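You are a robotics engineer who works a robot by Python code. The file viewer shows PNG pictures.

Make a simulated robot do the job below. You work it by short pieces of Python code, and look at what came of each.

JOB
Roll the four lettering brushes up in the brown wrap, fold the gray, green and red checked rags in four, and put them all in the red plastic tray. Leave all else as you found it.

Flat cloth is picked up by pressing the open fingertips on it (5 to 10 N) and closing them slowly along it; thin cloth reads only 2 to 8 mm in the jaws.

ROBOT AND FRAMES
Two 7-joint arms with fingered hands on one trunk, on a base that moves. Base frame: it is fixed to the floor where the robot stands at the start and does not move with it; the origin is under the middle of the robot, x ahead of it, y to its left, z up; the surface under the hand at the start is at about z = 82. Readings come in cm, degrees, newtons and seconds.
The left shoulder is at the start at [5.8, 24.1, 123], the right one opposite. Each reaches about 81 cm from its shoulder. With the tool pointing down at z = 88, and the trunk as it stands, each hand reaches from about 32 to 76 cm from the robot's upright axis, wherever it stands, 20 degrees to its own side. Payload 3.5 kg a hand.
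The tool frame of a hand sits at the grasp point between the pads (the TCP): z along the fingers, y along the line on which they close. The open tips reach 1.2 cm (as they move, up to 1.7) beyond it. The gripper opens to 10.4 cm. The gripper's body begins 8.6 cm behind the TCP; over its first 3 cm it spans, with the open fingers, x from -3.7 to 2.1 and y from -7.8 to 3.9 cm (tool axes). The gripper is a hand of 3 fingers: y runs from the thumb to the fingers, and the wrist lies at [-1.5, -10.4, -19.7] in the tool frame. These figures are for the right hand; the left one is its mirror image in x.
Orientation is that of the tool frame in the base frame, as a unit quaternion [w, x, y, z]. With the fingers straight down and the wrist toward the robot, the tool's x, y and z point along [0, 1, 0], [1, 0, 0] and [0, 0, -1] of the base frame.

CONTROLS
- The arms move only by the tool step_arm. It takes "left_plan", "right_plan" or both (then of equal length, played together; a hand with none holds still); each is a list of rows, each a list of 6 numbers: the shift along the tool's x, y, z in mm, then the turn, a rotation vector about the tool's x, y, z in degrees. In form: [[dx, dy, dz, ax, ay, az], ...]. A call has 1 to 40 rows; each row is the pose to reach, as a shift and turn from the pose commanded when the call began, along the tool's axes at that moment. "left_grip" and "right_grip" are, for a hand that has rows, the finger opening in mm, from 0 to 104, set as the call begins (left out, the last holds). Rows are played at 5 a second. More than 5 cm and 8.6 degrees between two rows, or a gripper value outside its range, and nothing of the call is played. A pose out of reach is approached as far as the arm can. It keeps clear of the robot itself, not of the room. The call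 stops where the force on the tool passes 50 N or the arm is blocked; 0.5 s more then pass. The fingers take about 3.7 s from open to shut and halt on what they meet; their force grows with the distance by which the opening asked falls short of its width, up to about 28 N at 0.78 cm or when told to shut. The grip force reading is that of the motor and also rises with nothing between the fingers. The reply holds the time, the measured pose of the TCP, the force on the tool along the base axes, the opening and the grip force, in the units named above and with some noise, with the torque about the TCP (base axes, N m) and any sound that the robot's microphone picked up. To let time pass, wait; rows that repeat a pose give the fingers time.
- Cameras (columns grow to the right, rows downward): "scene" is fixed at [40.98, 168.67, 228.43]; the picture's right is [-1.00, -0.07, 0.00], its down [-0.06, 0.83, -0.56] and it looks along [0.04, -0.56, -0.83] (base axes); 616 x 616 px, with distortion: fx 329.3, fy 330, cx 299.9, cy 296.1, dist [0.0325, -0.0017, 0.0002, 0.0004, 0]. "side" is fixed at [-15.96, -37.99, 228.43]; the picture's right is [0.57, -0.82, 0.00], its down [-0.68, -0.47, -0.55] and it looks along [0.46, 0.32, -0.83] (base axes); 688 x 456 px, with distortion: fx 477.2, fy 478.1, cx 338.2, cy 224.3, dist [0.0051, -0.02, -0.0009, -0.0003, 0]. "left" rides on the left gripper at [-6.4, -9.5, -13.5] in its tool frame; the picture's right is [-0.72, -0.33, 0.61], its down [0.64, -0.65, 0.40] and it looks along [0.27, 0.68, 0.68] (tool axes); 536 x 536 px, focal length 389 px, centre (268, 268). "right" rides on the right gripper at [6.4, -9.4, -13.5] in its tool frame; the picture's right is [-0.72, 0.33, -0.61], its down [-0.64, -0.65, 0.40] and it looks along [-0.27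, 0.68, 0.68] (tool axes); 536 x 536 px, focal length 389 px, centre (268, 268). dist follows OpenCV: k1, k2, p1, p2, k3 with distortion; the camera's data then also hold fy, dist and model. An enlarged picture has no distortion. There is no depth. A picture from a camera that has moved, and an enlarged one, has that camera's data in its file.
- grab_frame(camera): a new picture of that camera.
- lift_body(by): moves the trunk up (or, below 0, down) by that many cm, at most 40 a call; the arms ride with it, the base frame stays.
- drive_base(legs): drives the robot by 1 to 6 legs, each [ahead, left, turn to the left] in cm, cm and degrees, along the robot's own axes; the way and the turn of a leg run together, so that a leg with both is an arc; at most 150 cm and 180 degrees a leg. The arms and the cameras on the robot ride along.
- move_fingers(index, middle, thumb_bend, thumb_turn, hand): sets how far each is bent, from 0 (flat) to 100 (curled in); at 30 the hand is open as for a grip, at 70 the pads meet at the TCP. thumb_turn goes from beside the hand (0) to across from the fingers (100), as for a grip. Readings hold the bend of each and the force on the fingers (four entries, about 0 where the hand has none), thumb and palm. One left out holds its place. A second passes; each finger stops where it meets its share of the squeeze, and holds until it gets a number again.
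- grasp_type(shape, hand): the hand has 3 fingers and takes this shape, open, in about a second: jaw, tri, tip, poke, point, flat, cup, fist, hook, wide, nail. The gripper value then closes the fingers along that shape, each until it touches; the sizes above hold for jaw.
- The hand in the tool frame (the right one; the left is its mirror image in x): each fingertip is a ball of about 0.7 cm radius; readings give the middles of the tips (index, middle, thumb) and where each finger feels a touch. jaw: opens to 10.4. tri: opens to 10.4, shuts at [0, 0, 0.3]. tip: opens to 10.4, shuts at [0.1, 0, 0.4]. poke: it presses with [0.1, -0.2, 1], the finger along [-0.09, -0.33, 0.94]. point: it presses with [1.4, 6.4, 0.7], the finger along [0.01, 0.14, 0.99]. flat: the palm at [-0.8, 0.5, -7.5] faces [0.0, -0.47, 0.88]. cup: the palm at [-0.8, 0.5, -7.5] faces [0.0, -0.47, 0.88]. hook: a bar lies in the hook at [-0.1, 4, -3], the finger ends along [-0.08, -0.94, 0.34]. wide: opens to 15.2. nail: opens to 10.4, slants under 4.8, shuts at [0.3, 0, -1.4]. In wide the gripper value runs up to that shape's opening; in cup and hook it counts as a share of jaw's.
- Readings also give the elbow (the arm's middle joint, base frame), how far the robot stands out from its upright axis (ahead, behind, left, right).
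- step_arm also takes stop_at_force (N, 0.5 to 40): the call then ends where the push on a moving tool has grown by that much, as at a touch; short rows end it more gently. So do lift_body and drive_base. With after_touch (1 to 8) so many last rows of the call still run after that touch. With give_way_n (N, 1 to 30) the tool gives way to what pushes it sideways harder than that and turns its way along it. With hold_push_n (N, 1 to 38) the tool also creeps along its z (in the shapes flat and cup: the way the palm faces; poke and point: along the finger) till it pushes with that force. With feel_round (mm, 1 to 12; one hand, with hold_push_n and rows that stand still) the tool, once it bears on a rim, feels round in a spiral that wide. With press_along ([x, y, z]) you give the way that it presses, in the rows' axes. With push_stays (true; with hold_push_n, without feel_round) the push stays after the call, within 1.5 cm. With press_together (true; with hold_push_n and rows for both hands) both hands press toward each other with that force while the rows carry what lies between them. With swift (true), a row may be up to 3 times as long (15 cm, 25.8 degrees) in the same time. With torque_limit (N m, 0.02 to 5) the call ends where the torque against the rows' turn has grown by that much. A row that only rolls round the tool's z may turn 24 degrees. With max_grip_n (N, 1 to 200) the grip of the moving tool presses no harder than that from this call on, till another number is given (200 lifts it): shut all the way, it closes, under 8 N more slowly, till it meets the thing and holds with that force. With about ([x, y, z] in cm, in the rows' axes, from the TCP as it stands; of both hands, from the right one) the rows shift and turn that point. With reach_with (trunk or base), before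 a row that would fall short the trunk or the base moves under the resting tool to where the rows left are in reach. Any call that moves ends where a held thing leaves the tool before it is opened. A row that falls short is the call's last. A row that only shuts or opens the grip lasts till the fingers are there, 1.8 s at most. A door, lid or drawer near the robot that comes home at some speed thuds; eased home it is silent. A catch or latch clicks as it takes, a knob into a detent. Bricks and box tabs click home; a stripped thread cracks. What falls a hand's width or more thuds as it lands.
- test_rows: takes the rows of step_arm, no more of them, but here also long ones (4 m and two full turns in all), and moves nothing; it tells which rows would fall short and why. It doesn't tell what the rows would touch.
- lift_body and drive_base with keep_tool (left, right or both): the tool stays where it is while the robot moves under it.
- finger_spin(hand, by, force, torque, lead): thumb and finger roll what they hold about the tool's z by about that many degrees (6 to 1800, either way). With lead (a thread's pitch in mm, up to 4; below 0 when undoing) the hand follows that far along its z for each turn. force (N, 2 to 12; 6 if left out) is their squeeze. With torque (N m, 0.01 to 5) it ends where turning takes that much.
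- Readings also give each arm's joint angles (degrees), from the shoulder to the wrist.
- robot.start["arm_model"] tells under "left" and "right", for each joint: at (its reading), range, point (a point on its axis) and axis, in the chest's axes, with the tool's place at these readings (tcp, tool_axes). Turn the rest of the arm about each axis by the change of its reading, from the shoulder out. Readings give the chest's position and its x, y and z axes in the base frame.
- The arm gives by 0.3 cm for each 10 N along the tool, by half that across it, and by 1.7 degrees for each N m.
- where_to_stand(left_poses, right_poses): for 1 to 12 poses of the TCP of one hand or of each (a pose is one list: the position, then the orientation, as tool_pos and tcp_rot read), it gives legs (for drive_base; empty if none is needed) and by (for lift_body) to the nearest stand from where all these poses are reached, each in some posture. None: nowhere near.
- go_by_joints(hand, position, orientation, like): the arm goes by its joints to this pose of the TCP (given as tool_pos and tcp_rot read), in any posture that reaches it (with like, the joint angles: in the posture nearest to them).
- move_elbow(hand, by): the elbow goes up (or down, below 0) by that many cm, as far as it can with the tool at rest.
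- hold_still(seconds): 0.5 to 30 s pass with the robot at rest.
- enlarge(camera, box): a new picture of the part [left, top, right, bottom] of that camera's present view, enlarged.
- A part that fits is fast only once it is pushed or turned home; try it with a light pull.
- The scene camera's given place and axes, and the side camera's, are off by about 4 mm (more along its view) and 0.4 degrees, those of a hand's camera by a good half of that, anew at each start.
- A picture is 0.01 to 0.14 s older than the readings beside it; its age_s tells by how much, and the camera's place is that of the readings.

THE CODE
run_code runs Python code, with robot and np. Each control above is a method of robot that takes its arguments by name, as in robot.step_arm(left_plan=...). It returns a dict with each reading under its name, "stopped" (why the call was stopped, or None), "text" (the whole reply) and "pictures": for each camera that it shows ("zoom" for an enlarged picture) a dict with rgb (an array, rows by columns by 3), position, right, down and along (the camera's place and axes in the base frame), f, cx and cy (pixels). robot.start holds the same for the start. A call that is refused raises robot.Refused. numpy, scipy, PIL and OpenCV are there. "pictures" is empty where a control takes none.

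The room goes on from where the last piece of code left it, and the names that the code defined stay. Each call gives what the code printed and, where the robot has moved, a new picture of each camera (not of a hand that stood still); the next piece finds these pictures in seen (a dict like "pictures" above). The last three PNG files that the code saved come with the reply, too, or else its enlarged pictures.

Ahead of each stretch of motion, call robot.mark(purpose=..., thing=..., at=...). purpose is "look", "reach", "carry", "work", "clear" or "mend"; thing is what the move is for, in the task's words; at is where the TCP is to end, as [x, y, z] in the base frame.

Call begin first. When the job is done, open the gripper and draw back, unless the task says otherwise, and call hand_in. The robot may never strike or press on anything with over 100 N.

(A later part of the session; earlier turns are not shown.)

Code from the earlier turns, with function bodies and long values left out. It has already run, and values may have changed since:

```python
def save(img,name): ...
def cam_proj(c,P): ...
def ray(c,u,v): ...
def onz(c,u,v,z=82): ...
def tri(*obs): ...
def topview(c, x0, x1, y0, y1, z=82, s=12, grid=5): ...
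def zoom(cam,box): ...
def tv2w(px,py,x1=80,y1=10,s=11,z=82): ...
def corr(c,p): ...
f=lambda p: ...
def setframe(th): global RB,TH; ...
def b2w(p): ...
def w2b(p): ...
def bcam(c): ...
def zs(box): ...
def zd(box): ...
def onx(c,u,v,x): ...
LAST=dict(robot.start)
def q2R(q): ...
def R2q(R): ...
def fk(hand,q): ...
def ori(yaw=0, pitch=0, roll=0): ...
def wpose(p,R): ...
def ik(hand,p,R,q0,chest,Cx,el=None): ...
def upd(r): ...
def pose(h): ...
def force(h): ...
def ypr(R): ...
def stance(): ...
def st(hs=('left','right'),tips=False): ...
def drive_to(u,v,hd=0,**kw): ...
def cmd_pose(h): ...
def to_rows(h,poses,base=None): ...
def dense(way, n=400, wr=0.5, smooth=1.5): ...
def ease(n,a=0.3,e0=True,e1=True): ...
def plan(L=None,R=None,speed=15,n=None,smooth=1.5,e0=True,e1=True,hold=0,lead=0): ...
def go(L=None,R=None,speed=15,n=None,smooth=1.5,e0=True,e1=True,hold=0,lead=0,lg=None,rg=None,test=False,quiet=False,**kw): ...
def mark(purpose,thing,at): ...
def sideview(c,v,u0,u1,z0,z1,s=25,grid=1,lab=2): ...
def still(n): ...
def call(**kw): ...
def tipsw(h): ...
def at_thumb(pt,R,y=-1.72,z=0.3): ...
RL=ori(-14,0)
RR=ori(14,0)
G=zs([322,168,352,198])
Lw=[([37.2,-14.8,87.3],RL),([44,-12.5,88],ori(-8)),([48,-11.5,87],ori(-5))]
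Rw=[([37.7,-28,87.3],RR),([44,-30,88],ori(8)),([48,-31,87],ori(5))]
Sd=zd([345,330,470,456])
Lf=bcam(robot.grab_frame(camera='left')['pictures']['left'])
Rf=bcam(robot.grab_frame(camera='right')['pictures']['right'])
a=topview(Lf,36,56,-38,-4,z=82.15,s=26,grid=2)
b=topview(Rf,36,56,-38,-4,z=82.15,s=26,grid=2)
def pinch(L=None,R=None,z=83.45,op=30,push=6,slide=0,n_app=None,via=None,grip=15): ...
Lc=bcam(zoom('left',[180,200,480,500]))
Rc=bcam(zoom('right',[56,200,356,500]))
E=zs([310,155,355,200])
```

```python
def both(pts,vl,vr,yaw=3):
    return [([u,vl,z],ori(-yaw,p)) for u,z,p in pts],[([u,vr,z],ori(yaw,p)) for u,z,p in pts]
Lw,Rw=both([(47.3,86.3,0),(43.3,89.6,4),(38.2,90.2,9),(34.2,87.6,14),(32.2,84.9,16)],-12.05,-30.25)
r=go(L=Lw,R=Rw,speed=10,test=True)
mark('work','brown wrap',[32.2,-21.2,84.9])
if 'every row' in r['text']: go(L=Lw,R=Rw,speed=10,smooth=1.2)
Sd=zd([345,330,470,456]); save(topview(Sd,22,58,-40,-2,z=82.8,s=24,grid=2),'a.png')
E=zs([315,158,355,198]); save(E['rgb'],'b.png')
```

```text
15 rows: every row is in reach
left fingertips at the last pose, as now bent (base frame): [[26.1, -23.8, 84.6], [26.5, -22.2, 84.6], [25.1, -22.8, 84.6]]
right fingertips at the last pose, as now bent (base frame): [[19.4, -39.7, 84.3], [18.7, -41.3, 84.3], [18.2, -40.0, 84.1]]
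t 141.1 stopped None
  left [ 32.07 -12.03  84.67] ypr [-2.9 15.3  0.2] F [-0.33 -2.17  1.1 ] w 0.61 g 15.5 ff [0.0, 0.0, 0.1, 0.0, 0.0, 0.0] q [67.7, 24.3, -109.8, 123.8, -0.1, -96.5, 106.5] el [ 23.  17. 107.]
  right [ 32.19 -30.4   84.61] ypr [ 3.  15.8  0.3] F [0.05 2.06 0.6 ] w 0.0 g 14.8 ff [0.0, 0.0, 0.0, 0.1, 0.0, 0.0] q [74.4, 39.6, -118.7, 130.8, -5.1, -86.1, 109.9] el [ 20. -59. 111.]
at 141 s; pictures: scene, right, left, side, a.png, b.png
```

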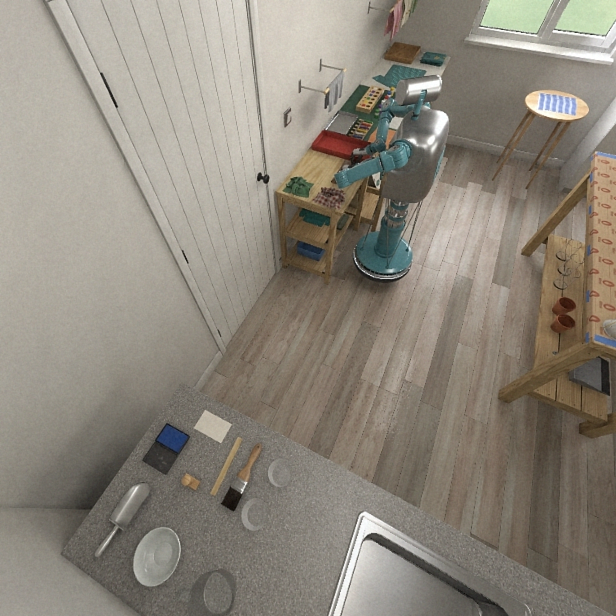

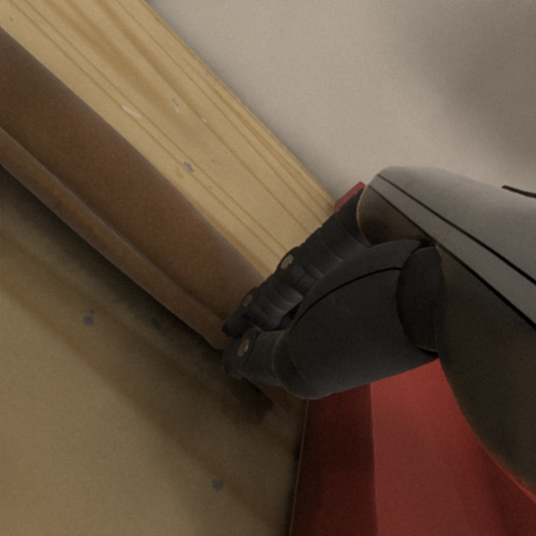

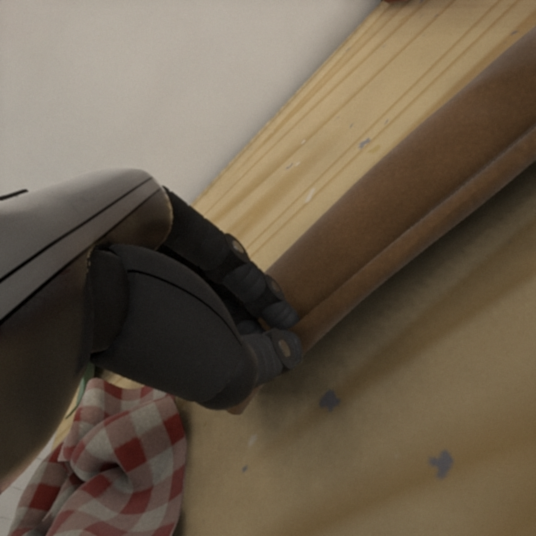

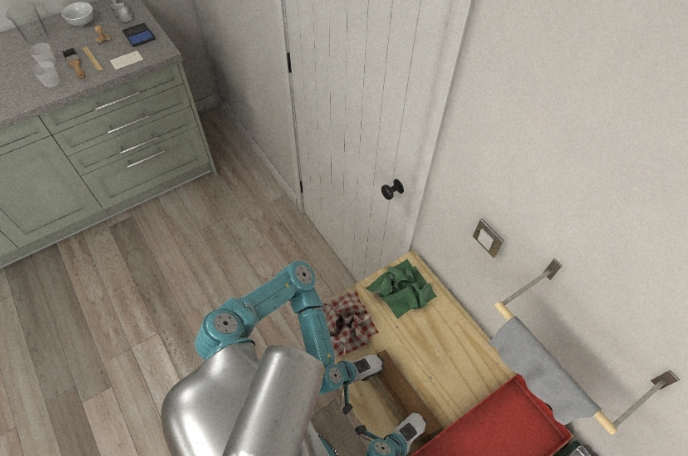

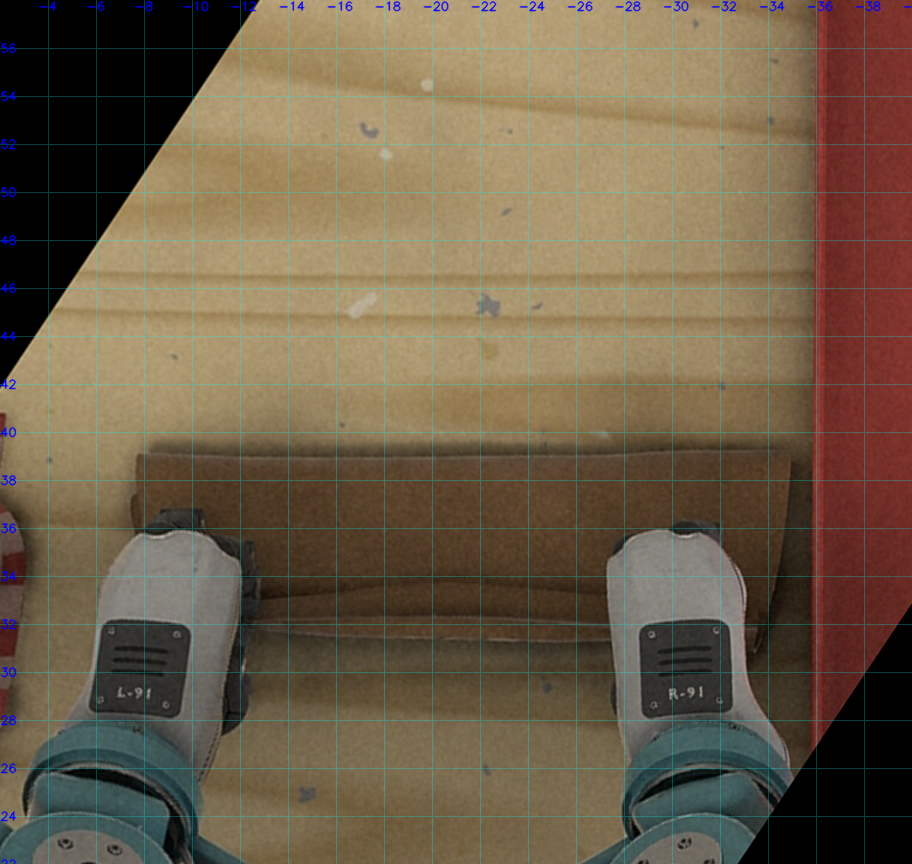

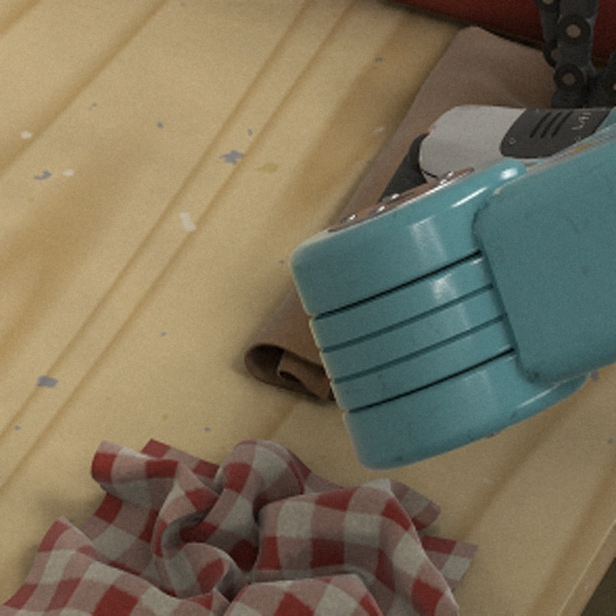

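```python
Lw,Rw=both([(31.4,84.1,8)],-12.1,-30.2); go(L=Lw,R=Rw,n=3,quiet=True)
Lw,Rw=both([(30.6,83.65,0),(27.2,83.5,-3)],-12.1,-30.2); go(L=Lw,R=Rw,n=9,lg=13,rg=13,smooth=0.6)
mark('clear','brown wrap',[30,-21,89])
go(L=[([27.2,-11.5,86.5],ori(-3,0)),([31,-3,91],ori(-10,0))],R=[([27.4,-30.2,86.5],ori(3,0)),([33,-25,89],ori(0,0))],speed=14,lg=30,rg=62)
Sd=zd([345,330,470,456]); save(topview(Sd,22,58,-40,-2,z=82.8,s=24,grid=2),'a.png')
E=zs([315,158,355,198]); save(E['rgb'],'b.png')
Rf=bcam(robot.grab_frame(camera='right')['pictures']['right']);save(topview(Rf,24,46,-38,-4,z=82.8,s=26,grid=2),'c.png')
```

```text
t 144.3 stopped None
  left [ 27.25 -12.1   83.51] ypr [-3.1 -2.9  0.1] F [ 0.18 -0.47  0.4 ] w 1.54 g 0.0 ff [0.0, 0.1, 0.0, 0.0, 0.1, 0.0] q [68.1, 25.1, -104.2, 125.8, 20.5, -93.5, 103.5] el [ 23.  17. 108.]
  right [ 27.13 -30.16  83.46] ypr [ 3.  -3.3  0.3] F [ 0.48 -0.13  0.3 ] w 1.6 g 0.0 ff [0.1, 0.1, 0.0, 0.0, 0.1, 0.1] q [77.1, 39.9, -114.8, 133.2, 18.6, -82.0, 105.1] el [ 21. -59. 112.]
t 146.2 stopped None
  left [31.   -2.99 91.02] ypr [-10.2  -0.1  -0.1] F [-0.19 -0.07  0.1 ] w 3.1 g 0.0 ff [0.0, 0.0, 0.0, 0.0, 0.0, 0.0] q [80.3, 49.7, -100.8, 138.7, 28.1, -79.5, 87.9] el [ 19.  28. 115.]
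  right [ 33.05 -24.97  89.07] ypr [-0.1  0.3  0.1] F [-0.67  0.06  0.1 ] w 5.98 g 0.0 ff [0.1, 0.0, 0.0, 0.0, 0.1, 0.0] q [83.1, 29.4, -105.3, 126.3, 30.4, -87.9, 104.1] el [ 25. -54. 115.]
at 146 s; pictures: scene, right, left, side, a.png, b.png, c.png
```

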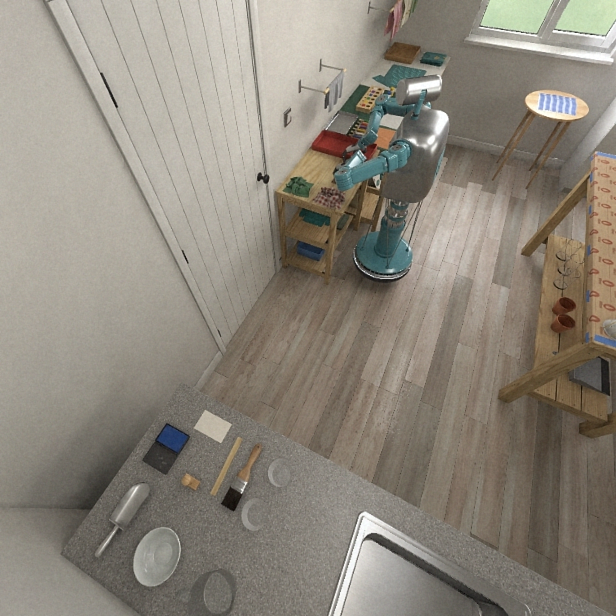

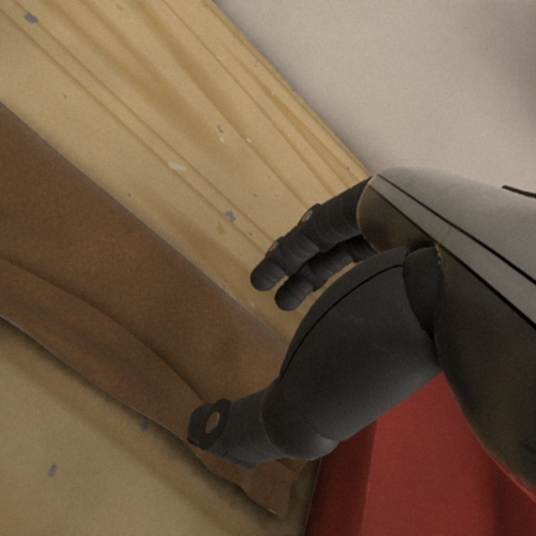

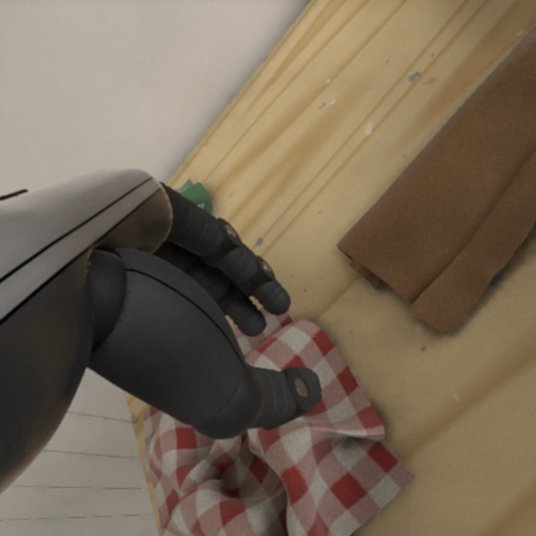

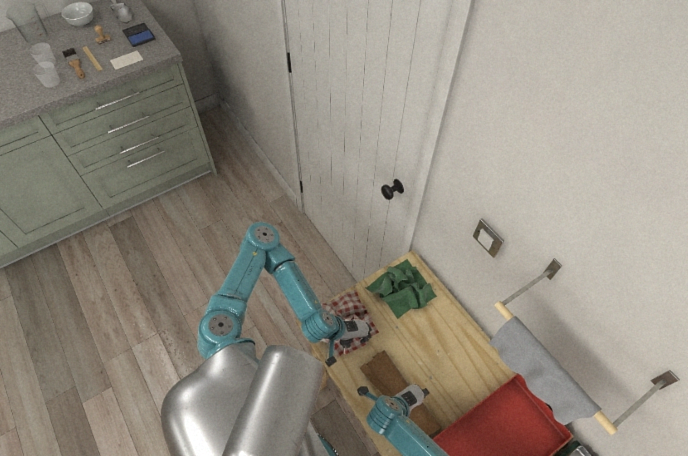

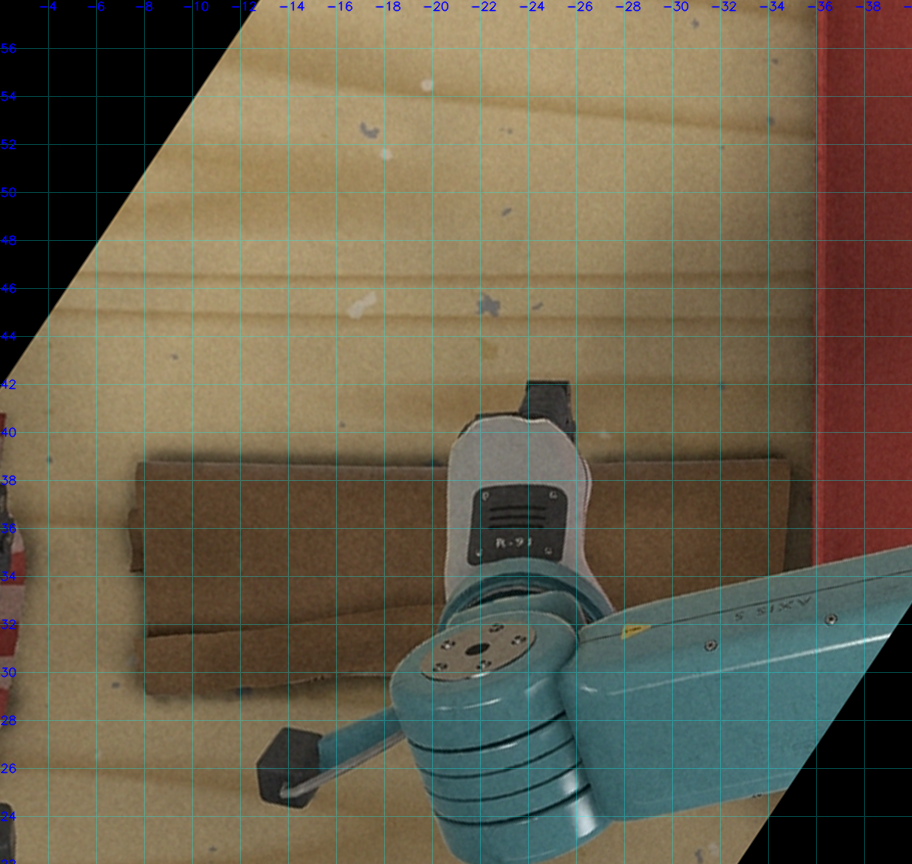

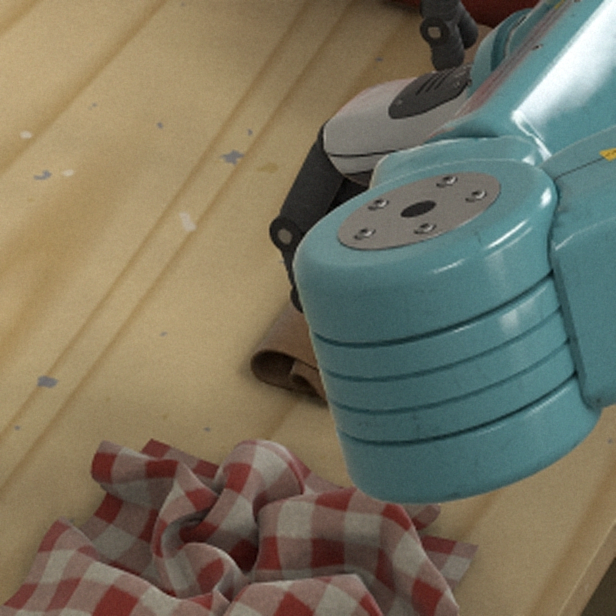

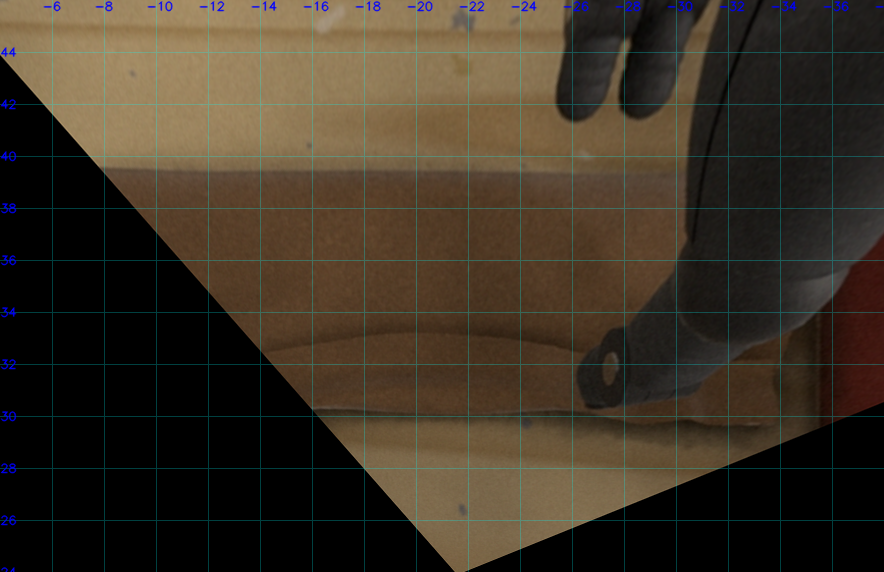

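```python
Lc=bcam(zoom('left',[310,20,536,350])); save(Lc['rgb'],'a.png')
Rc=bcam(zoom('right',[0,90,330,420])); im=Rc['rgb'].astype(float); save(np.clip((im-20)*2.0,0,255).astype(np.uint8),'b.png')
G=zs([326,175,346,195]); save(G['rgb'],'c.png')
```

```text
at 146 s; pictures: a.png, b.png, c.png
```

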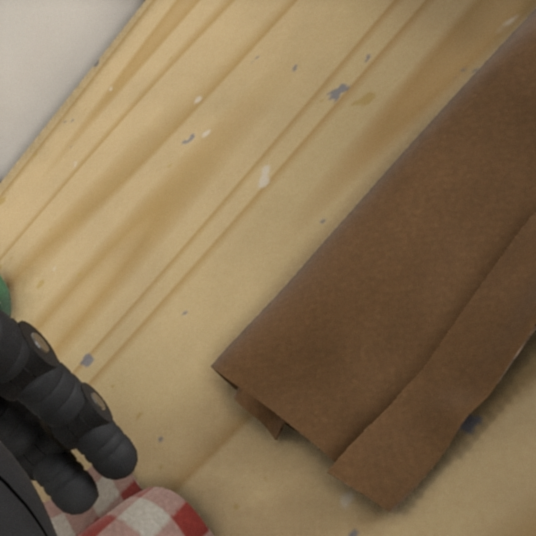

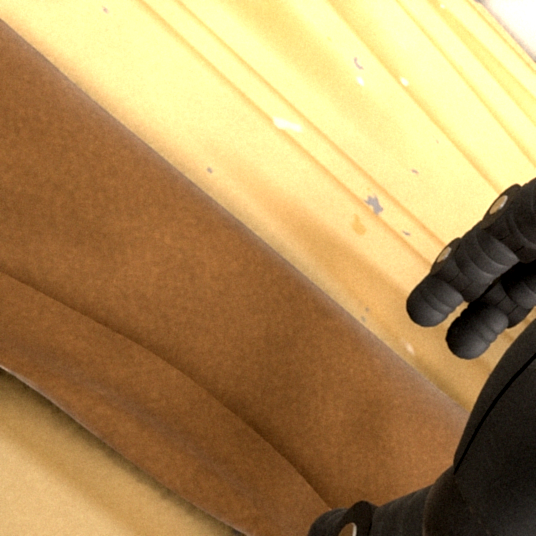

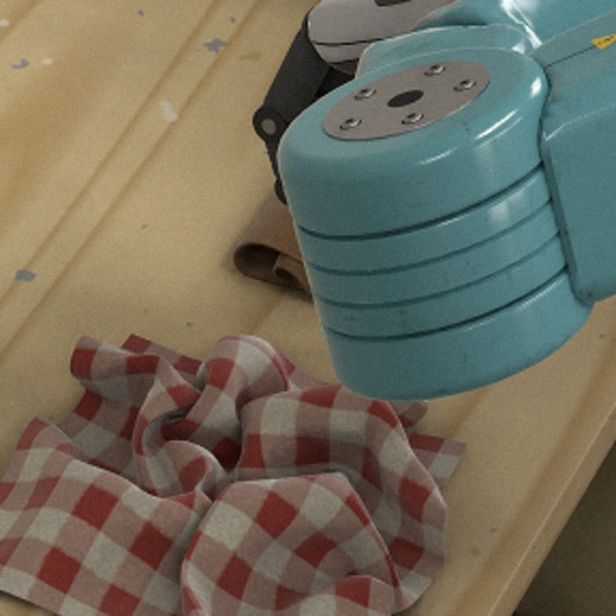

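```python
mark('reach','brown wrap with the brushes',[36.8,-21.3,83.45])
go(R=[([36.8,-21.3,87],ori(0,0)),([36.8,-21.3,85.2],ori(0,0))],speed=12,rg=52,e1=False,quiet=True)
r=go(R=[([36.8,-21.3,83.4],ori(0,0))],n=4,stop_at_force=4); print(tipsw('right'))
Rc=bcam(zoom('right',[0,160,376,536])); save(np.clip((Rc['rgb'].astype(float)-10)*1.6,0,255).astype(np.uint8),'a.png')
Lc=bcam(zoom('left',[310,20,536,350])); save(Lc['rgb'],'b.png')
```

```text
t 148.7 stopped None
  right [ 36.83 -21.31  83.4 ] ypr [-0.1 -0.1 -0.1] F [0.28 0.11 0.4 ] w 5.22 g 0.1 ff [0.0, 0.0, 0.1, 0.0, 0.0, 0.0] q [77.8, 20.6, -106.6, 108.4, 27.5, -79.8, 101.8] el [ 25. -49. 112.]
[[ 40.13 -20.69  82.94]
 [ 40.19 -22.39  83.06]
 [ 33.4  -21.33  83.11]]
at 149 s; pictures: scene, right, side, a.png, b.png
```

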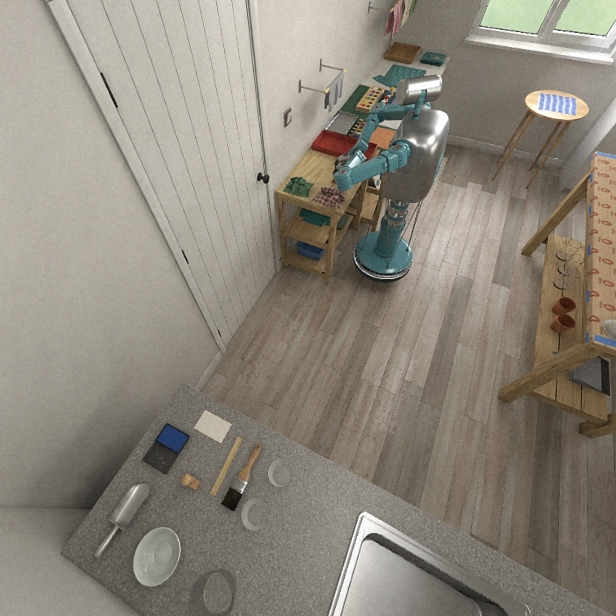

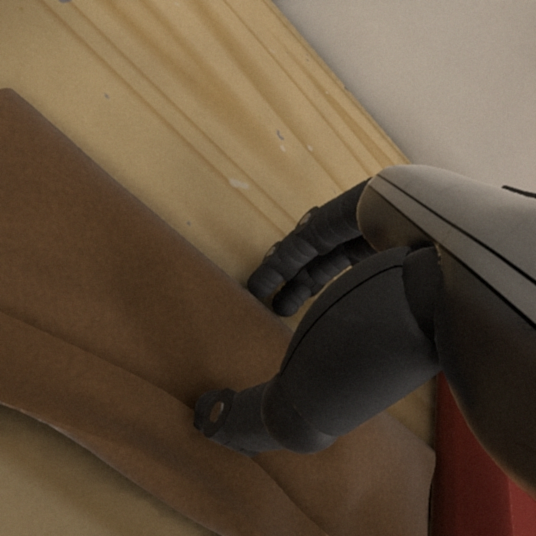

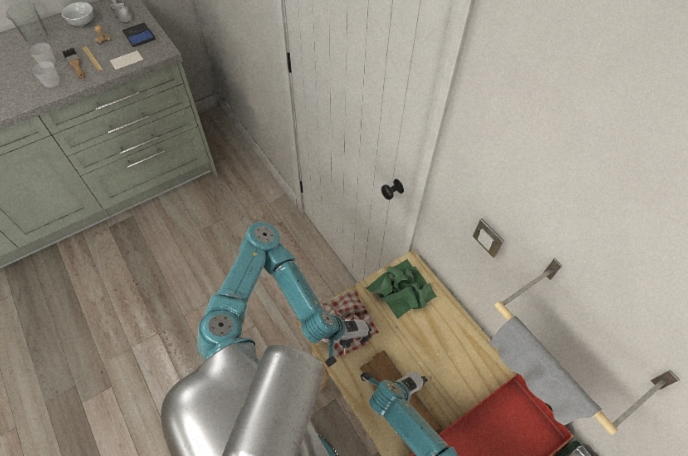

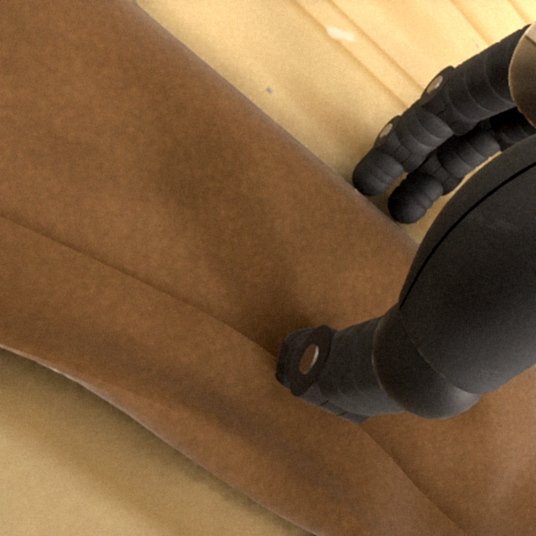

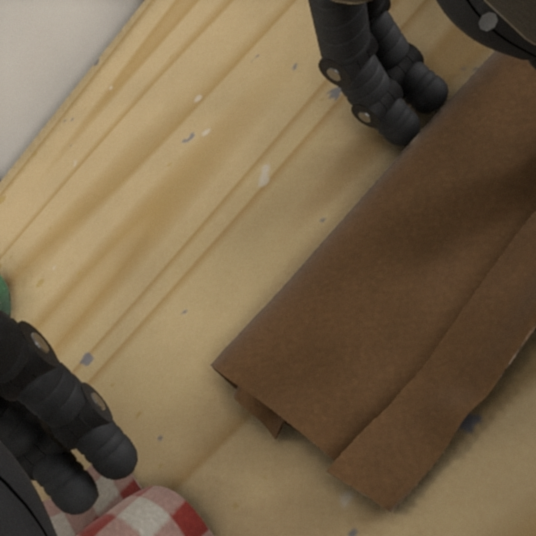

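```python
p,R=pose('right')
go(R=[(p+[0.3,0,0],R)],n=12,rg=10,max_grip_n=9); st(['right'],True)
Rc=bcam(zoom('right',[0,160,376,536])); save(np.clip((Rc['rgb'].astype(float)-10)*1.6,0,255).astype(np.uint8),'a.png')
Lc=bcam(zoom('left',[310,20,536,350])); save(Lc['rgb'],'b.png')
```

```text
t 151.8 stopped None
  right [ 37.   -21.29  83.41] ypr [-0.1 -0.2 -0.1] F [-0.78  0.34  2.7 ] w 1.63 g 9.0 ff [5.3, 2.8, 0.0, 0.1, 1.7, 0.1] q [77.8, 20.6, -106.5, 108.0, 27.7, -79.5, 101.5] el [ 25. -49. 112.]
t 151.8 stopped None
  right [ 37.   -21.29  83.41] ypr [-0.1 -0.2 -0.1] F [-0.78  0.34  2.7 ] w 1.63 g 9.0 ff [5.3, 2.8, 0.0, 0.1, 1.7, 0.1] q [77.8, 20.6, -106.5, 108.0, 27.7, -79.5, 101.5] el [ 25. -49. 112.]
    tips [[0.62, 1.34, 0.44], [-1.09, 1.53, 0.4], [0.02, -1.68, 0.29]] bend [65.0, 64.0, 63.0, 100.0]
at 152 s; pictures: scene, right, side, a.png, b.png
```

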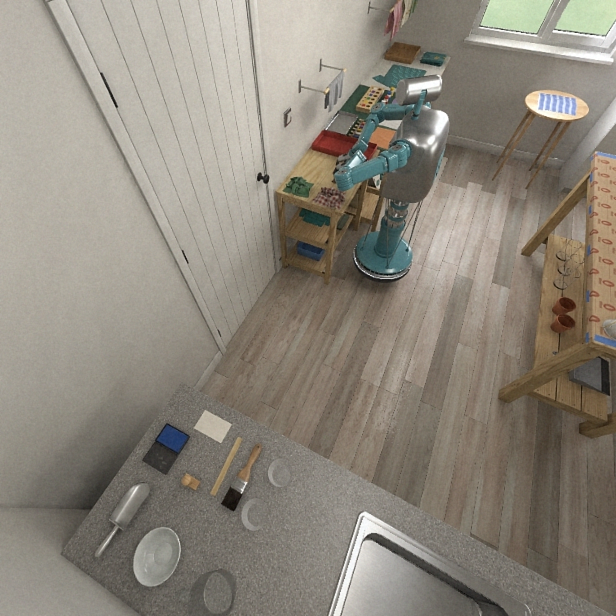

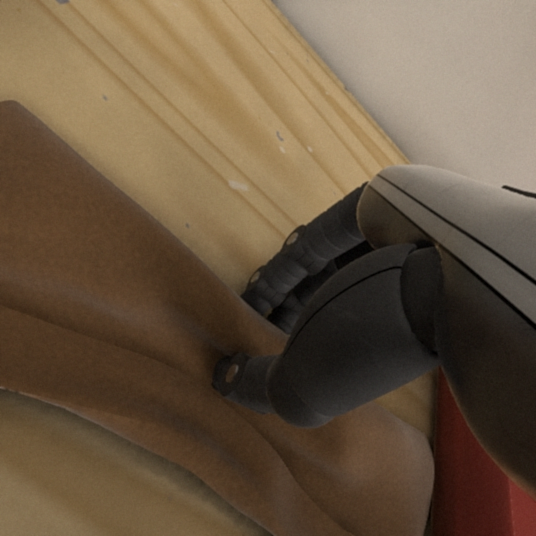

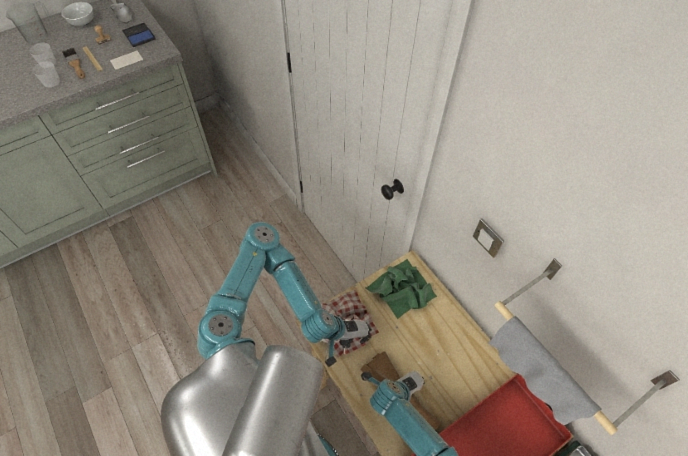

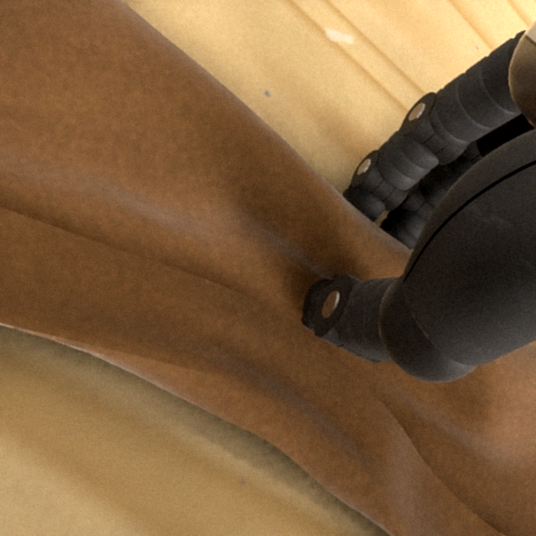

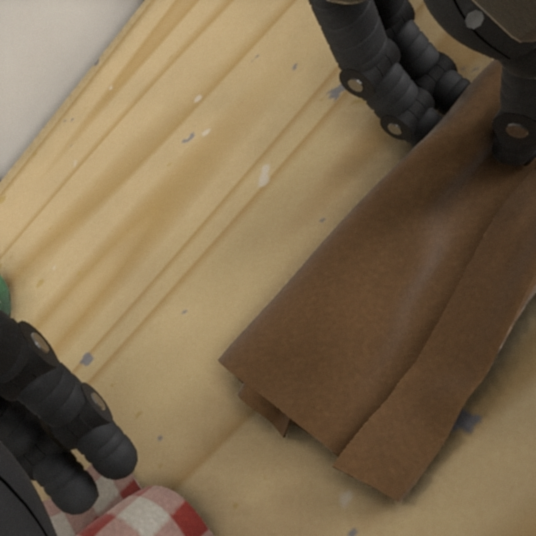

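```python
mark('carry','brown wrap with the brushes',[37,-21.3,93])
p,R=pose('right')
go(R=[(p+[0,0,3],R),(p+[-0.5,0,9.5],R)],speed=7); st(['right'],True)
Rc=bcam(robot.grab_frame(camera='right')['pictures']['right']); save(np.clip((Rc['rgb'].astype(float)-10)*1.5,0,255).astype(np.uint8),'a.png')
Lc=bcam(robot.grab_frame(camera='left')['pictures']['left']); save(Lc['rgb'],'b.png')
E=zs([315,150,360,195]); save(E['rgb'],'c.png')
```

```text
t 154.2 stopped None
  right [ 36.55 -21.33  92.88] ypr [-0.1 -0.1 -0.1] F [-0.05  0.41 -0.5 ] w 1.63 g 9.2 ff [4.4, 2.6, 0.0, 0.1, 1.2, 0.0] q [87.6, 22.8, -99.4, 118.2, 39.7, -88.0, 99.4] el [ 26. -50. 117.]
t 154.2 stopped None
  right [ 36.55 -21.33  92.88] ypr [-0.1 -0.1 -0.1] F [-0.05  0.41 -0.5 ] w 1.63 g 9.2 ff [4.4, 2.6, 0.0, 0.1, 1.2, 0.0] q [87.6, 22.8, -99.4, 118.2, 39.7, -88.0, 99.4] el [ 26. -50. 117.]
    tips [[0.62, 1.34, 0.44], [-1.09, 1.53, 0.4], [-0.02, -1.61, 0.27]] bend [66.0, 64.0, 63.0, 100.0]
at 155 s; pictures: scene, right, side, a.png, b.png, c.png
```

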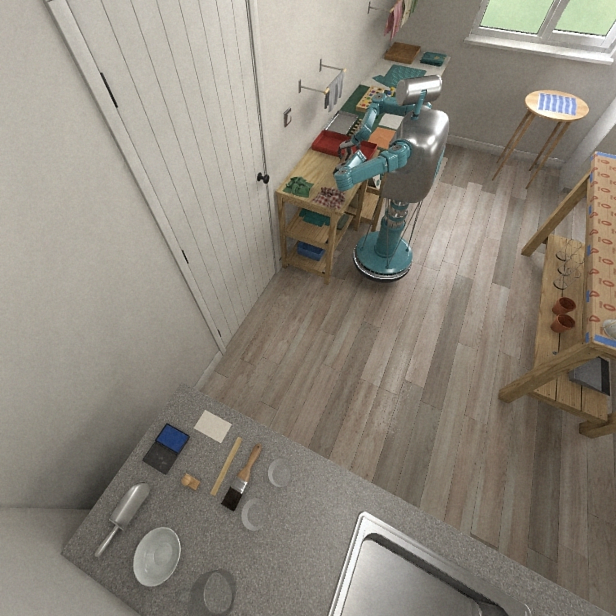

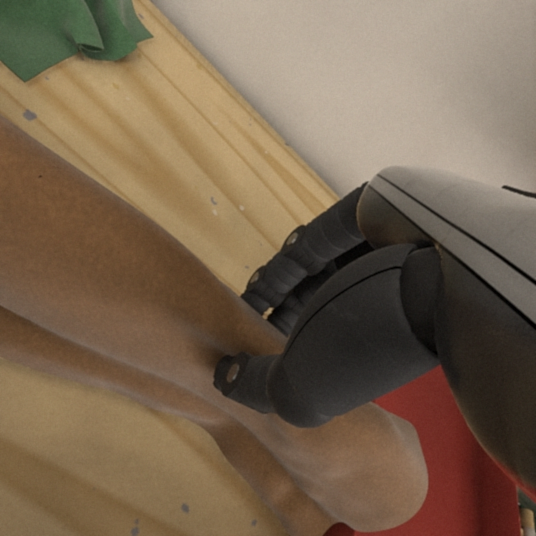

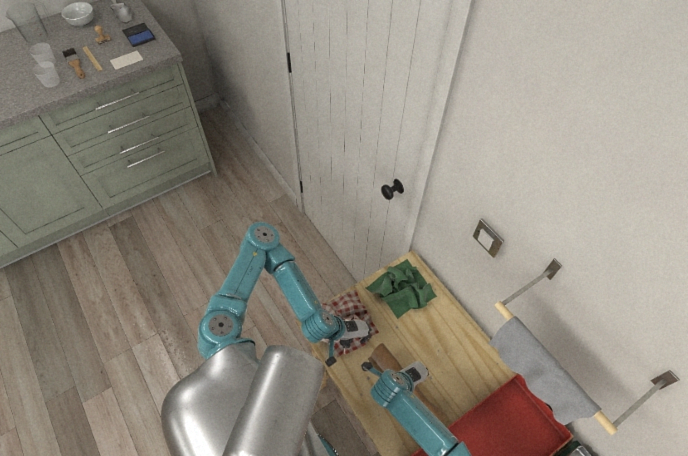

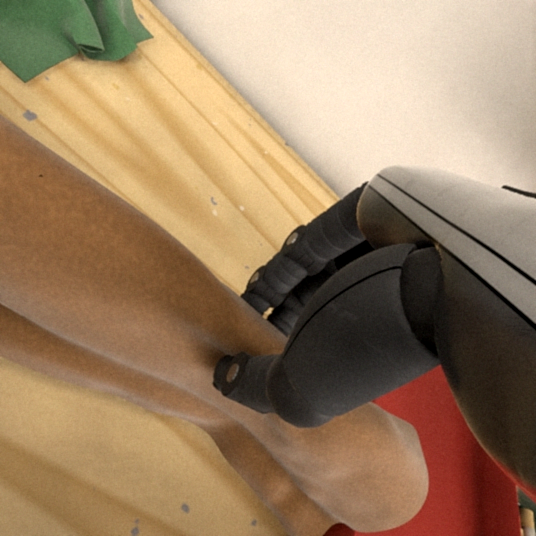

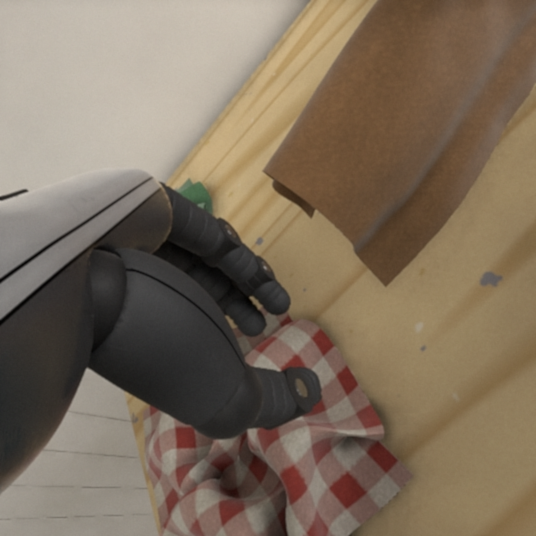

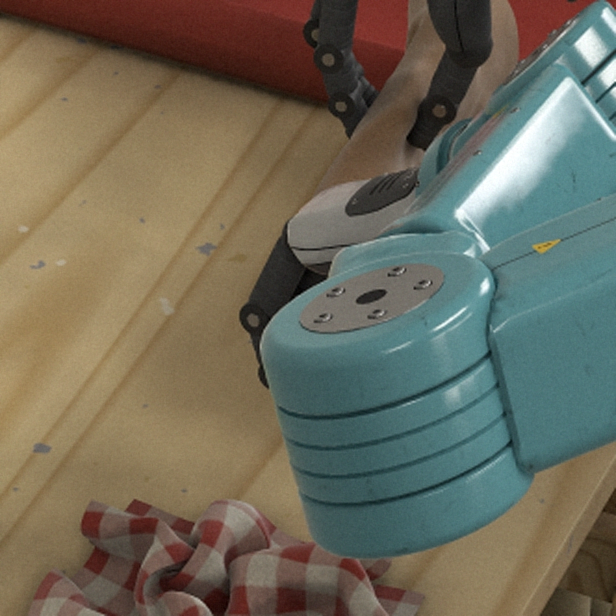

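```python
Sd=zd([350,330,450,430]); save(Sd['rgb'],'a.png')
Lz=bcam(zoom('left',[230,0,536,306])); save(Lz['rgb'],'b.png')
Rz=bcam(zoom('right',[0,100,436,536])); save(np.clip((Rz['rgb'].astype(float)-10)*1.5,0,255).astype(np.uint8),'c.png')
def onv(c,u,v,y):
    o,d=ray(c,u,v); return o+d*(y-o[1])/d[1]
for vv in (-7.5,-8,-8.5): print(vv,'far top',onv(Lc,264,171,vv),'bend',onv(Lc,355,250,vv),'corner',onv(Lc,388,287,vv))
print(Lc['position'],Rc['position'])
```

```text
-7.5 far top [ 18.92  -7.5  105.76] bend [ 19.38  -7.5  106.16] corner [ 18.81  -7.5  107.49]
-8 far top [30.55 -8.   97.97] bend [27.85 -8.   95.63] corner [31.21 -8.   87.61]
-8.5 far top [42.18 -8.5  90.18] bend [36.32 -8.5  85.11] corner [43.6  -8.5  67.73]
[ 20.59  -7.57 104.65] [ 27.27 -14.89 106.38]
at 158 s; pictures: a.png, b.png, c.png
```

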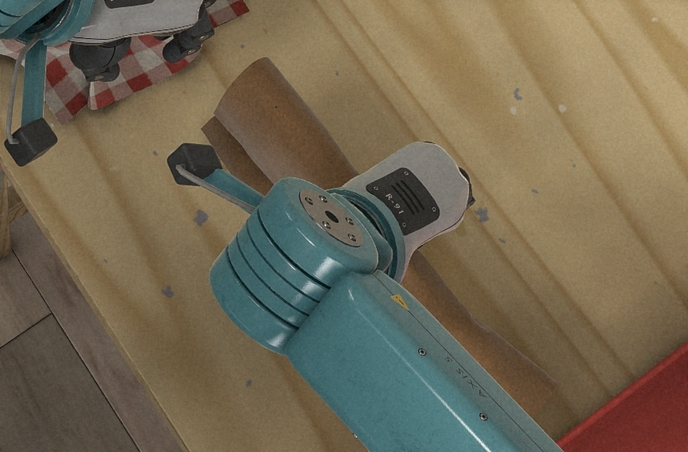

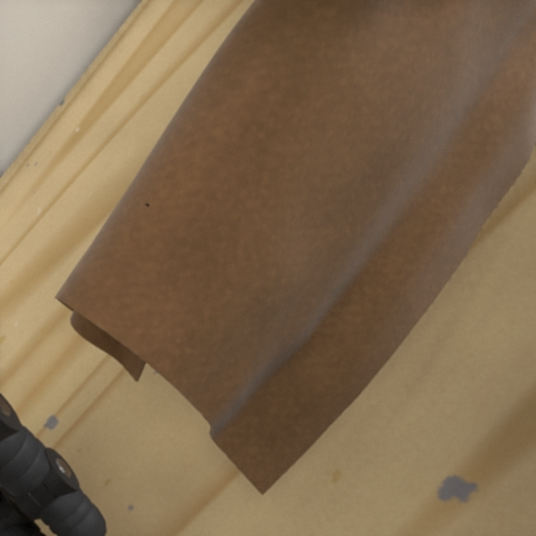

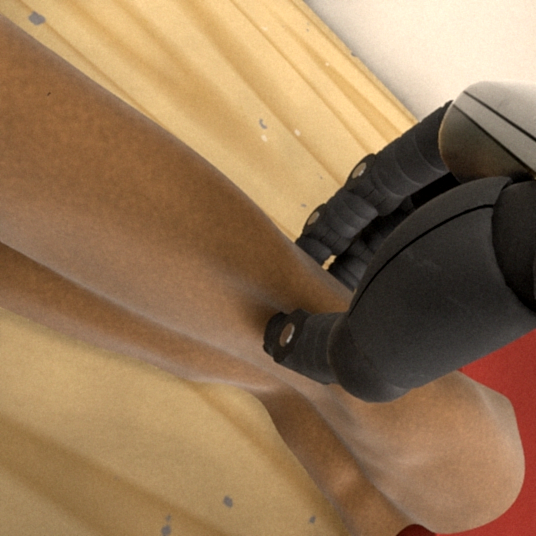

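```python
print('corner',tri((Lz,263,493),(Sd,202,129)),'bend',tri((Lz,211,434),(Sd,214,117)),'far top',tri((Lz,56,297),(Sd,267,57)))
print('speck',tri((Lz,147,205),(Rz,49,93)))
for (a,b) in [(0,306),(130,360),(255,394),(320,480),(360,534)]:
    print([onx(Rz,a,b,x) for x in (33,34,35)])
```

```text
corner (array([32.23, -8.09, 86.75]), [0.14, 0.14]) bend (array([32.69, -8.45, 89.77]), [0.27, 0.27]) far top (array([36.7 , -8.32, 93.95]), [0.08, 0.08])
speck (array([ 35.09, -11.24,  94.81]), [0.07, 0.07])
[array([ 33.  , -13.25,  85.12]), array([ 34.  , -12.96,  81.4 ]), array([ 35.  , -12.67,  77.69])]
[array([ 33.  , -17.89,  88.16]), array([ 34.  , -18.42,  84.97]), array([ 35.  , -18.95,  81.79])]
[array([ 33.  , -21.15,  92.08]), array([ 34.  , -22.25,  89.58]), array([ 35.  , -23.34,  87.09])]
[array([ 33.  , -26.73,  88.82]), array([ 34.  , -28.8 ,  85.75]), array([ 35.  , -30.87,  82.68])]
[array([ 33.  , -31.87,  85.75]), array([ 34.  , -34.85,  82.14]), array([ 35.  , -37.82,  78.54])]
at 158 s; pictures: none, as the robot has not moved
```

```python
Rw=[([37.5,-26,95],ori(15,0)),([38.6,-40,95],ori(80,-10)),([38.6,-43.5,91.5],ori(90,-25))]
rest=[([38.6,-45,88.3],ori(90,-32)),([38.6,-48,86.6],ori(90,-37)),([38.6,-51,85.2],ori(90,-42)),([38.6,-53,84.5],ori(90,-44))]
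r=go(R=Rw+rest,speed=14,test=True)
mark('carry','brown wrap with the brushes',[38.6,-53,84.3])
if 'every row' in r['text']: go(R=Rw,speed=14,smooth=2.5)
Sd=zd([400,356,560,456]); save(topview(Sd,20,70,-62,-30,z=86.5,s=18,grid=2),'a.png')
Rf=bcam(robot.grab_frame(camera='right')['pictures']['right'])
E=zs([310,125,380,195]); save(E['rgb'],'c.png')
```

```text
30 rows: every row is in reach
right fingertips at the last pose, as now bent (base frame): [[16.2, -62.8, 83.5], [17.9, -63.3, 83.4], [16.2, -64.4, 85.2]]
t 165.8 stopped None
  right [ 38.73 -43.5   91.51] ypr [ 89.9 -24.9  -0.3] F [ 2.54 -0.18 -0.1 ] w 0.74 g 0.6 ff [1.0, 0.2, 0.0, 0.0, 0.0, 0.0] q [99.5, 48.4, -109.2, 96.2, 99.0, -64.1, -46.6] el [ 20. -62. 122.]
at 166 s; pictures: scene, right, side, a.png, c.png
```

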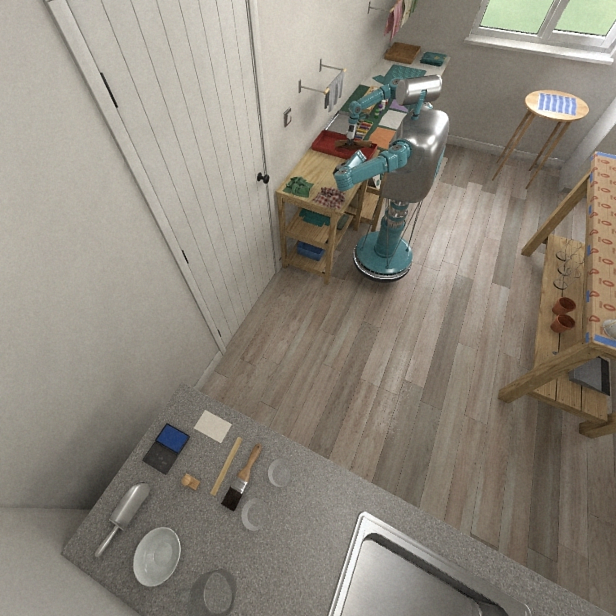

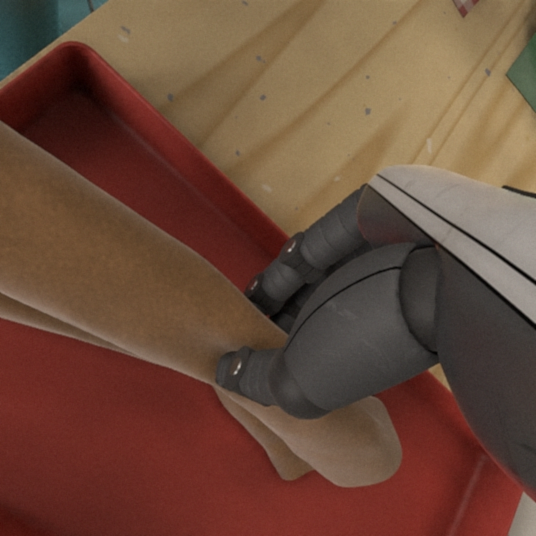

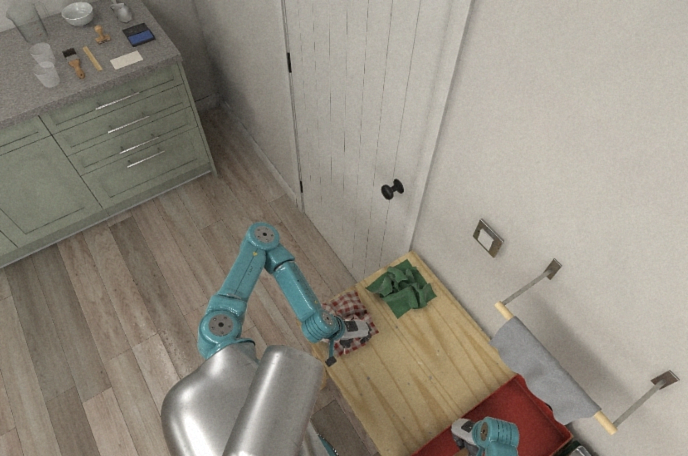

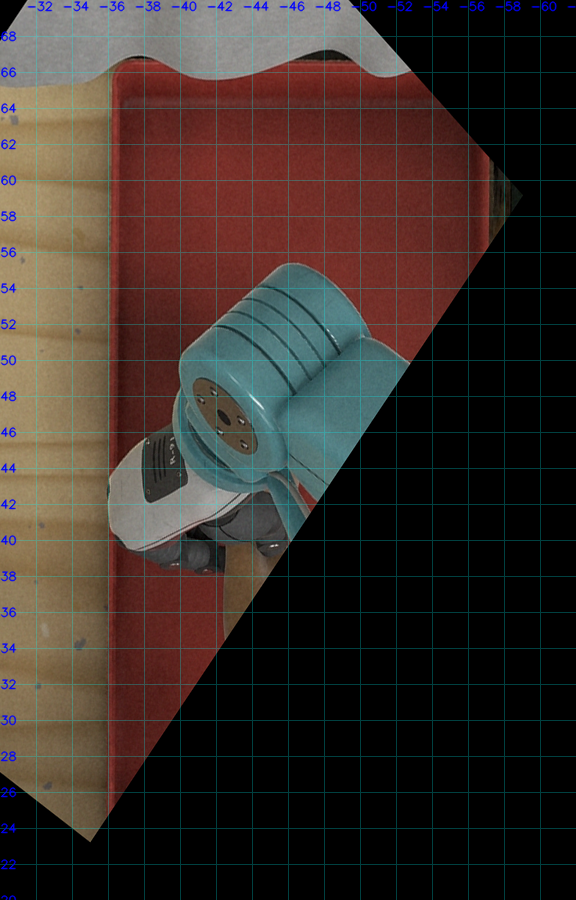

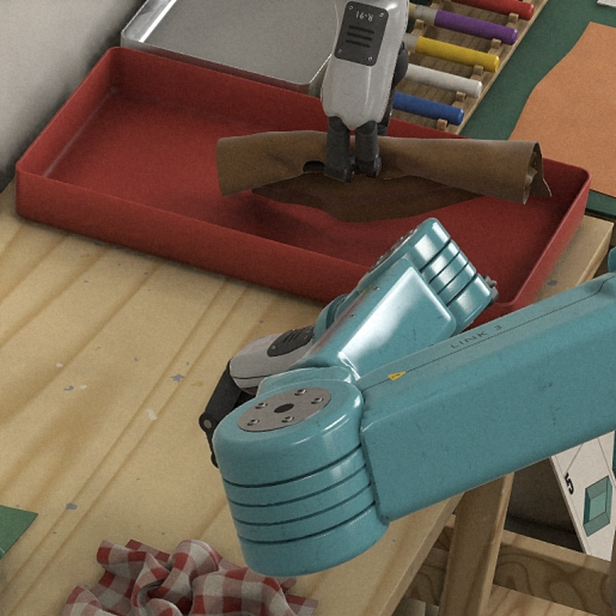

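```python
G=zs([330,132,376,162]); save(G['rgb'],'a.png')
G2=zs([338,138,356,152]); save(G2['rgb'],'b.png')
Rz=bcam(zoom('right',[100,200,436,536])); save(np.clip((Rz['rgb'].astype(float)-10)*1.3,0,255).astype(np.uint8),'c.png')
print(LAST['right_fingertips'],tipsw('right'))
```

```text
[[0.59, 0.96, 0.41], [-1.14, 1.01, 0.38], [-0.02, -1.44, 0.35]] [[ 38.14 -42.81  90.73]
 [ 39.87 -42.75  90.75]
 [ 38.75 -44.96  91.8 ]]
at 169 s; pictures: a.png, b.png, c.png
```

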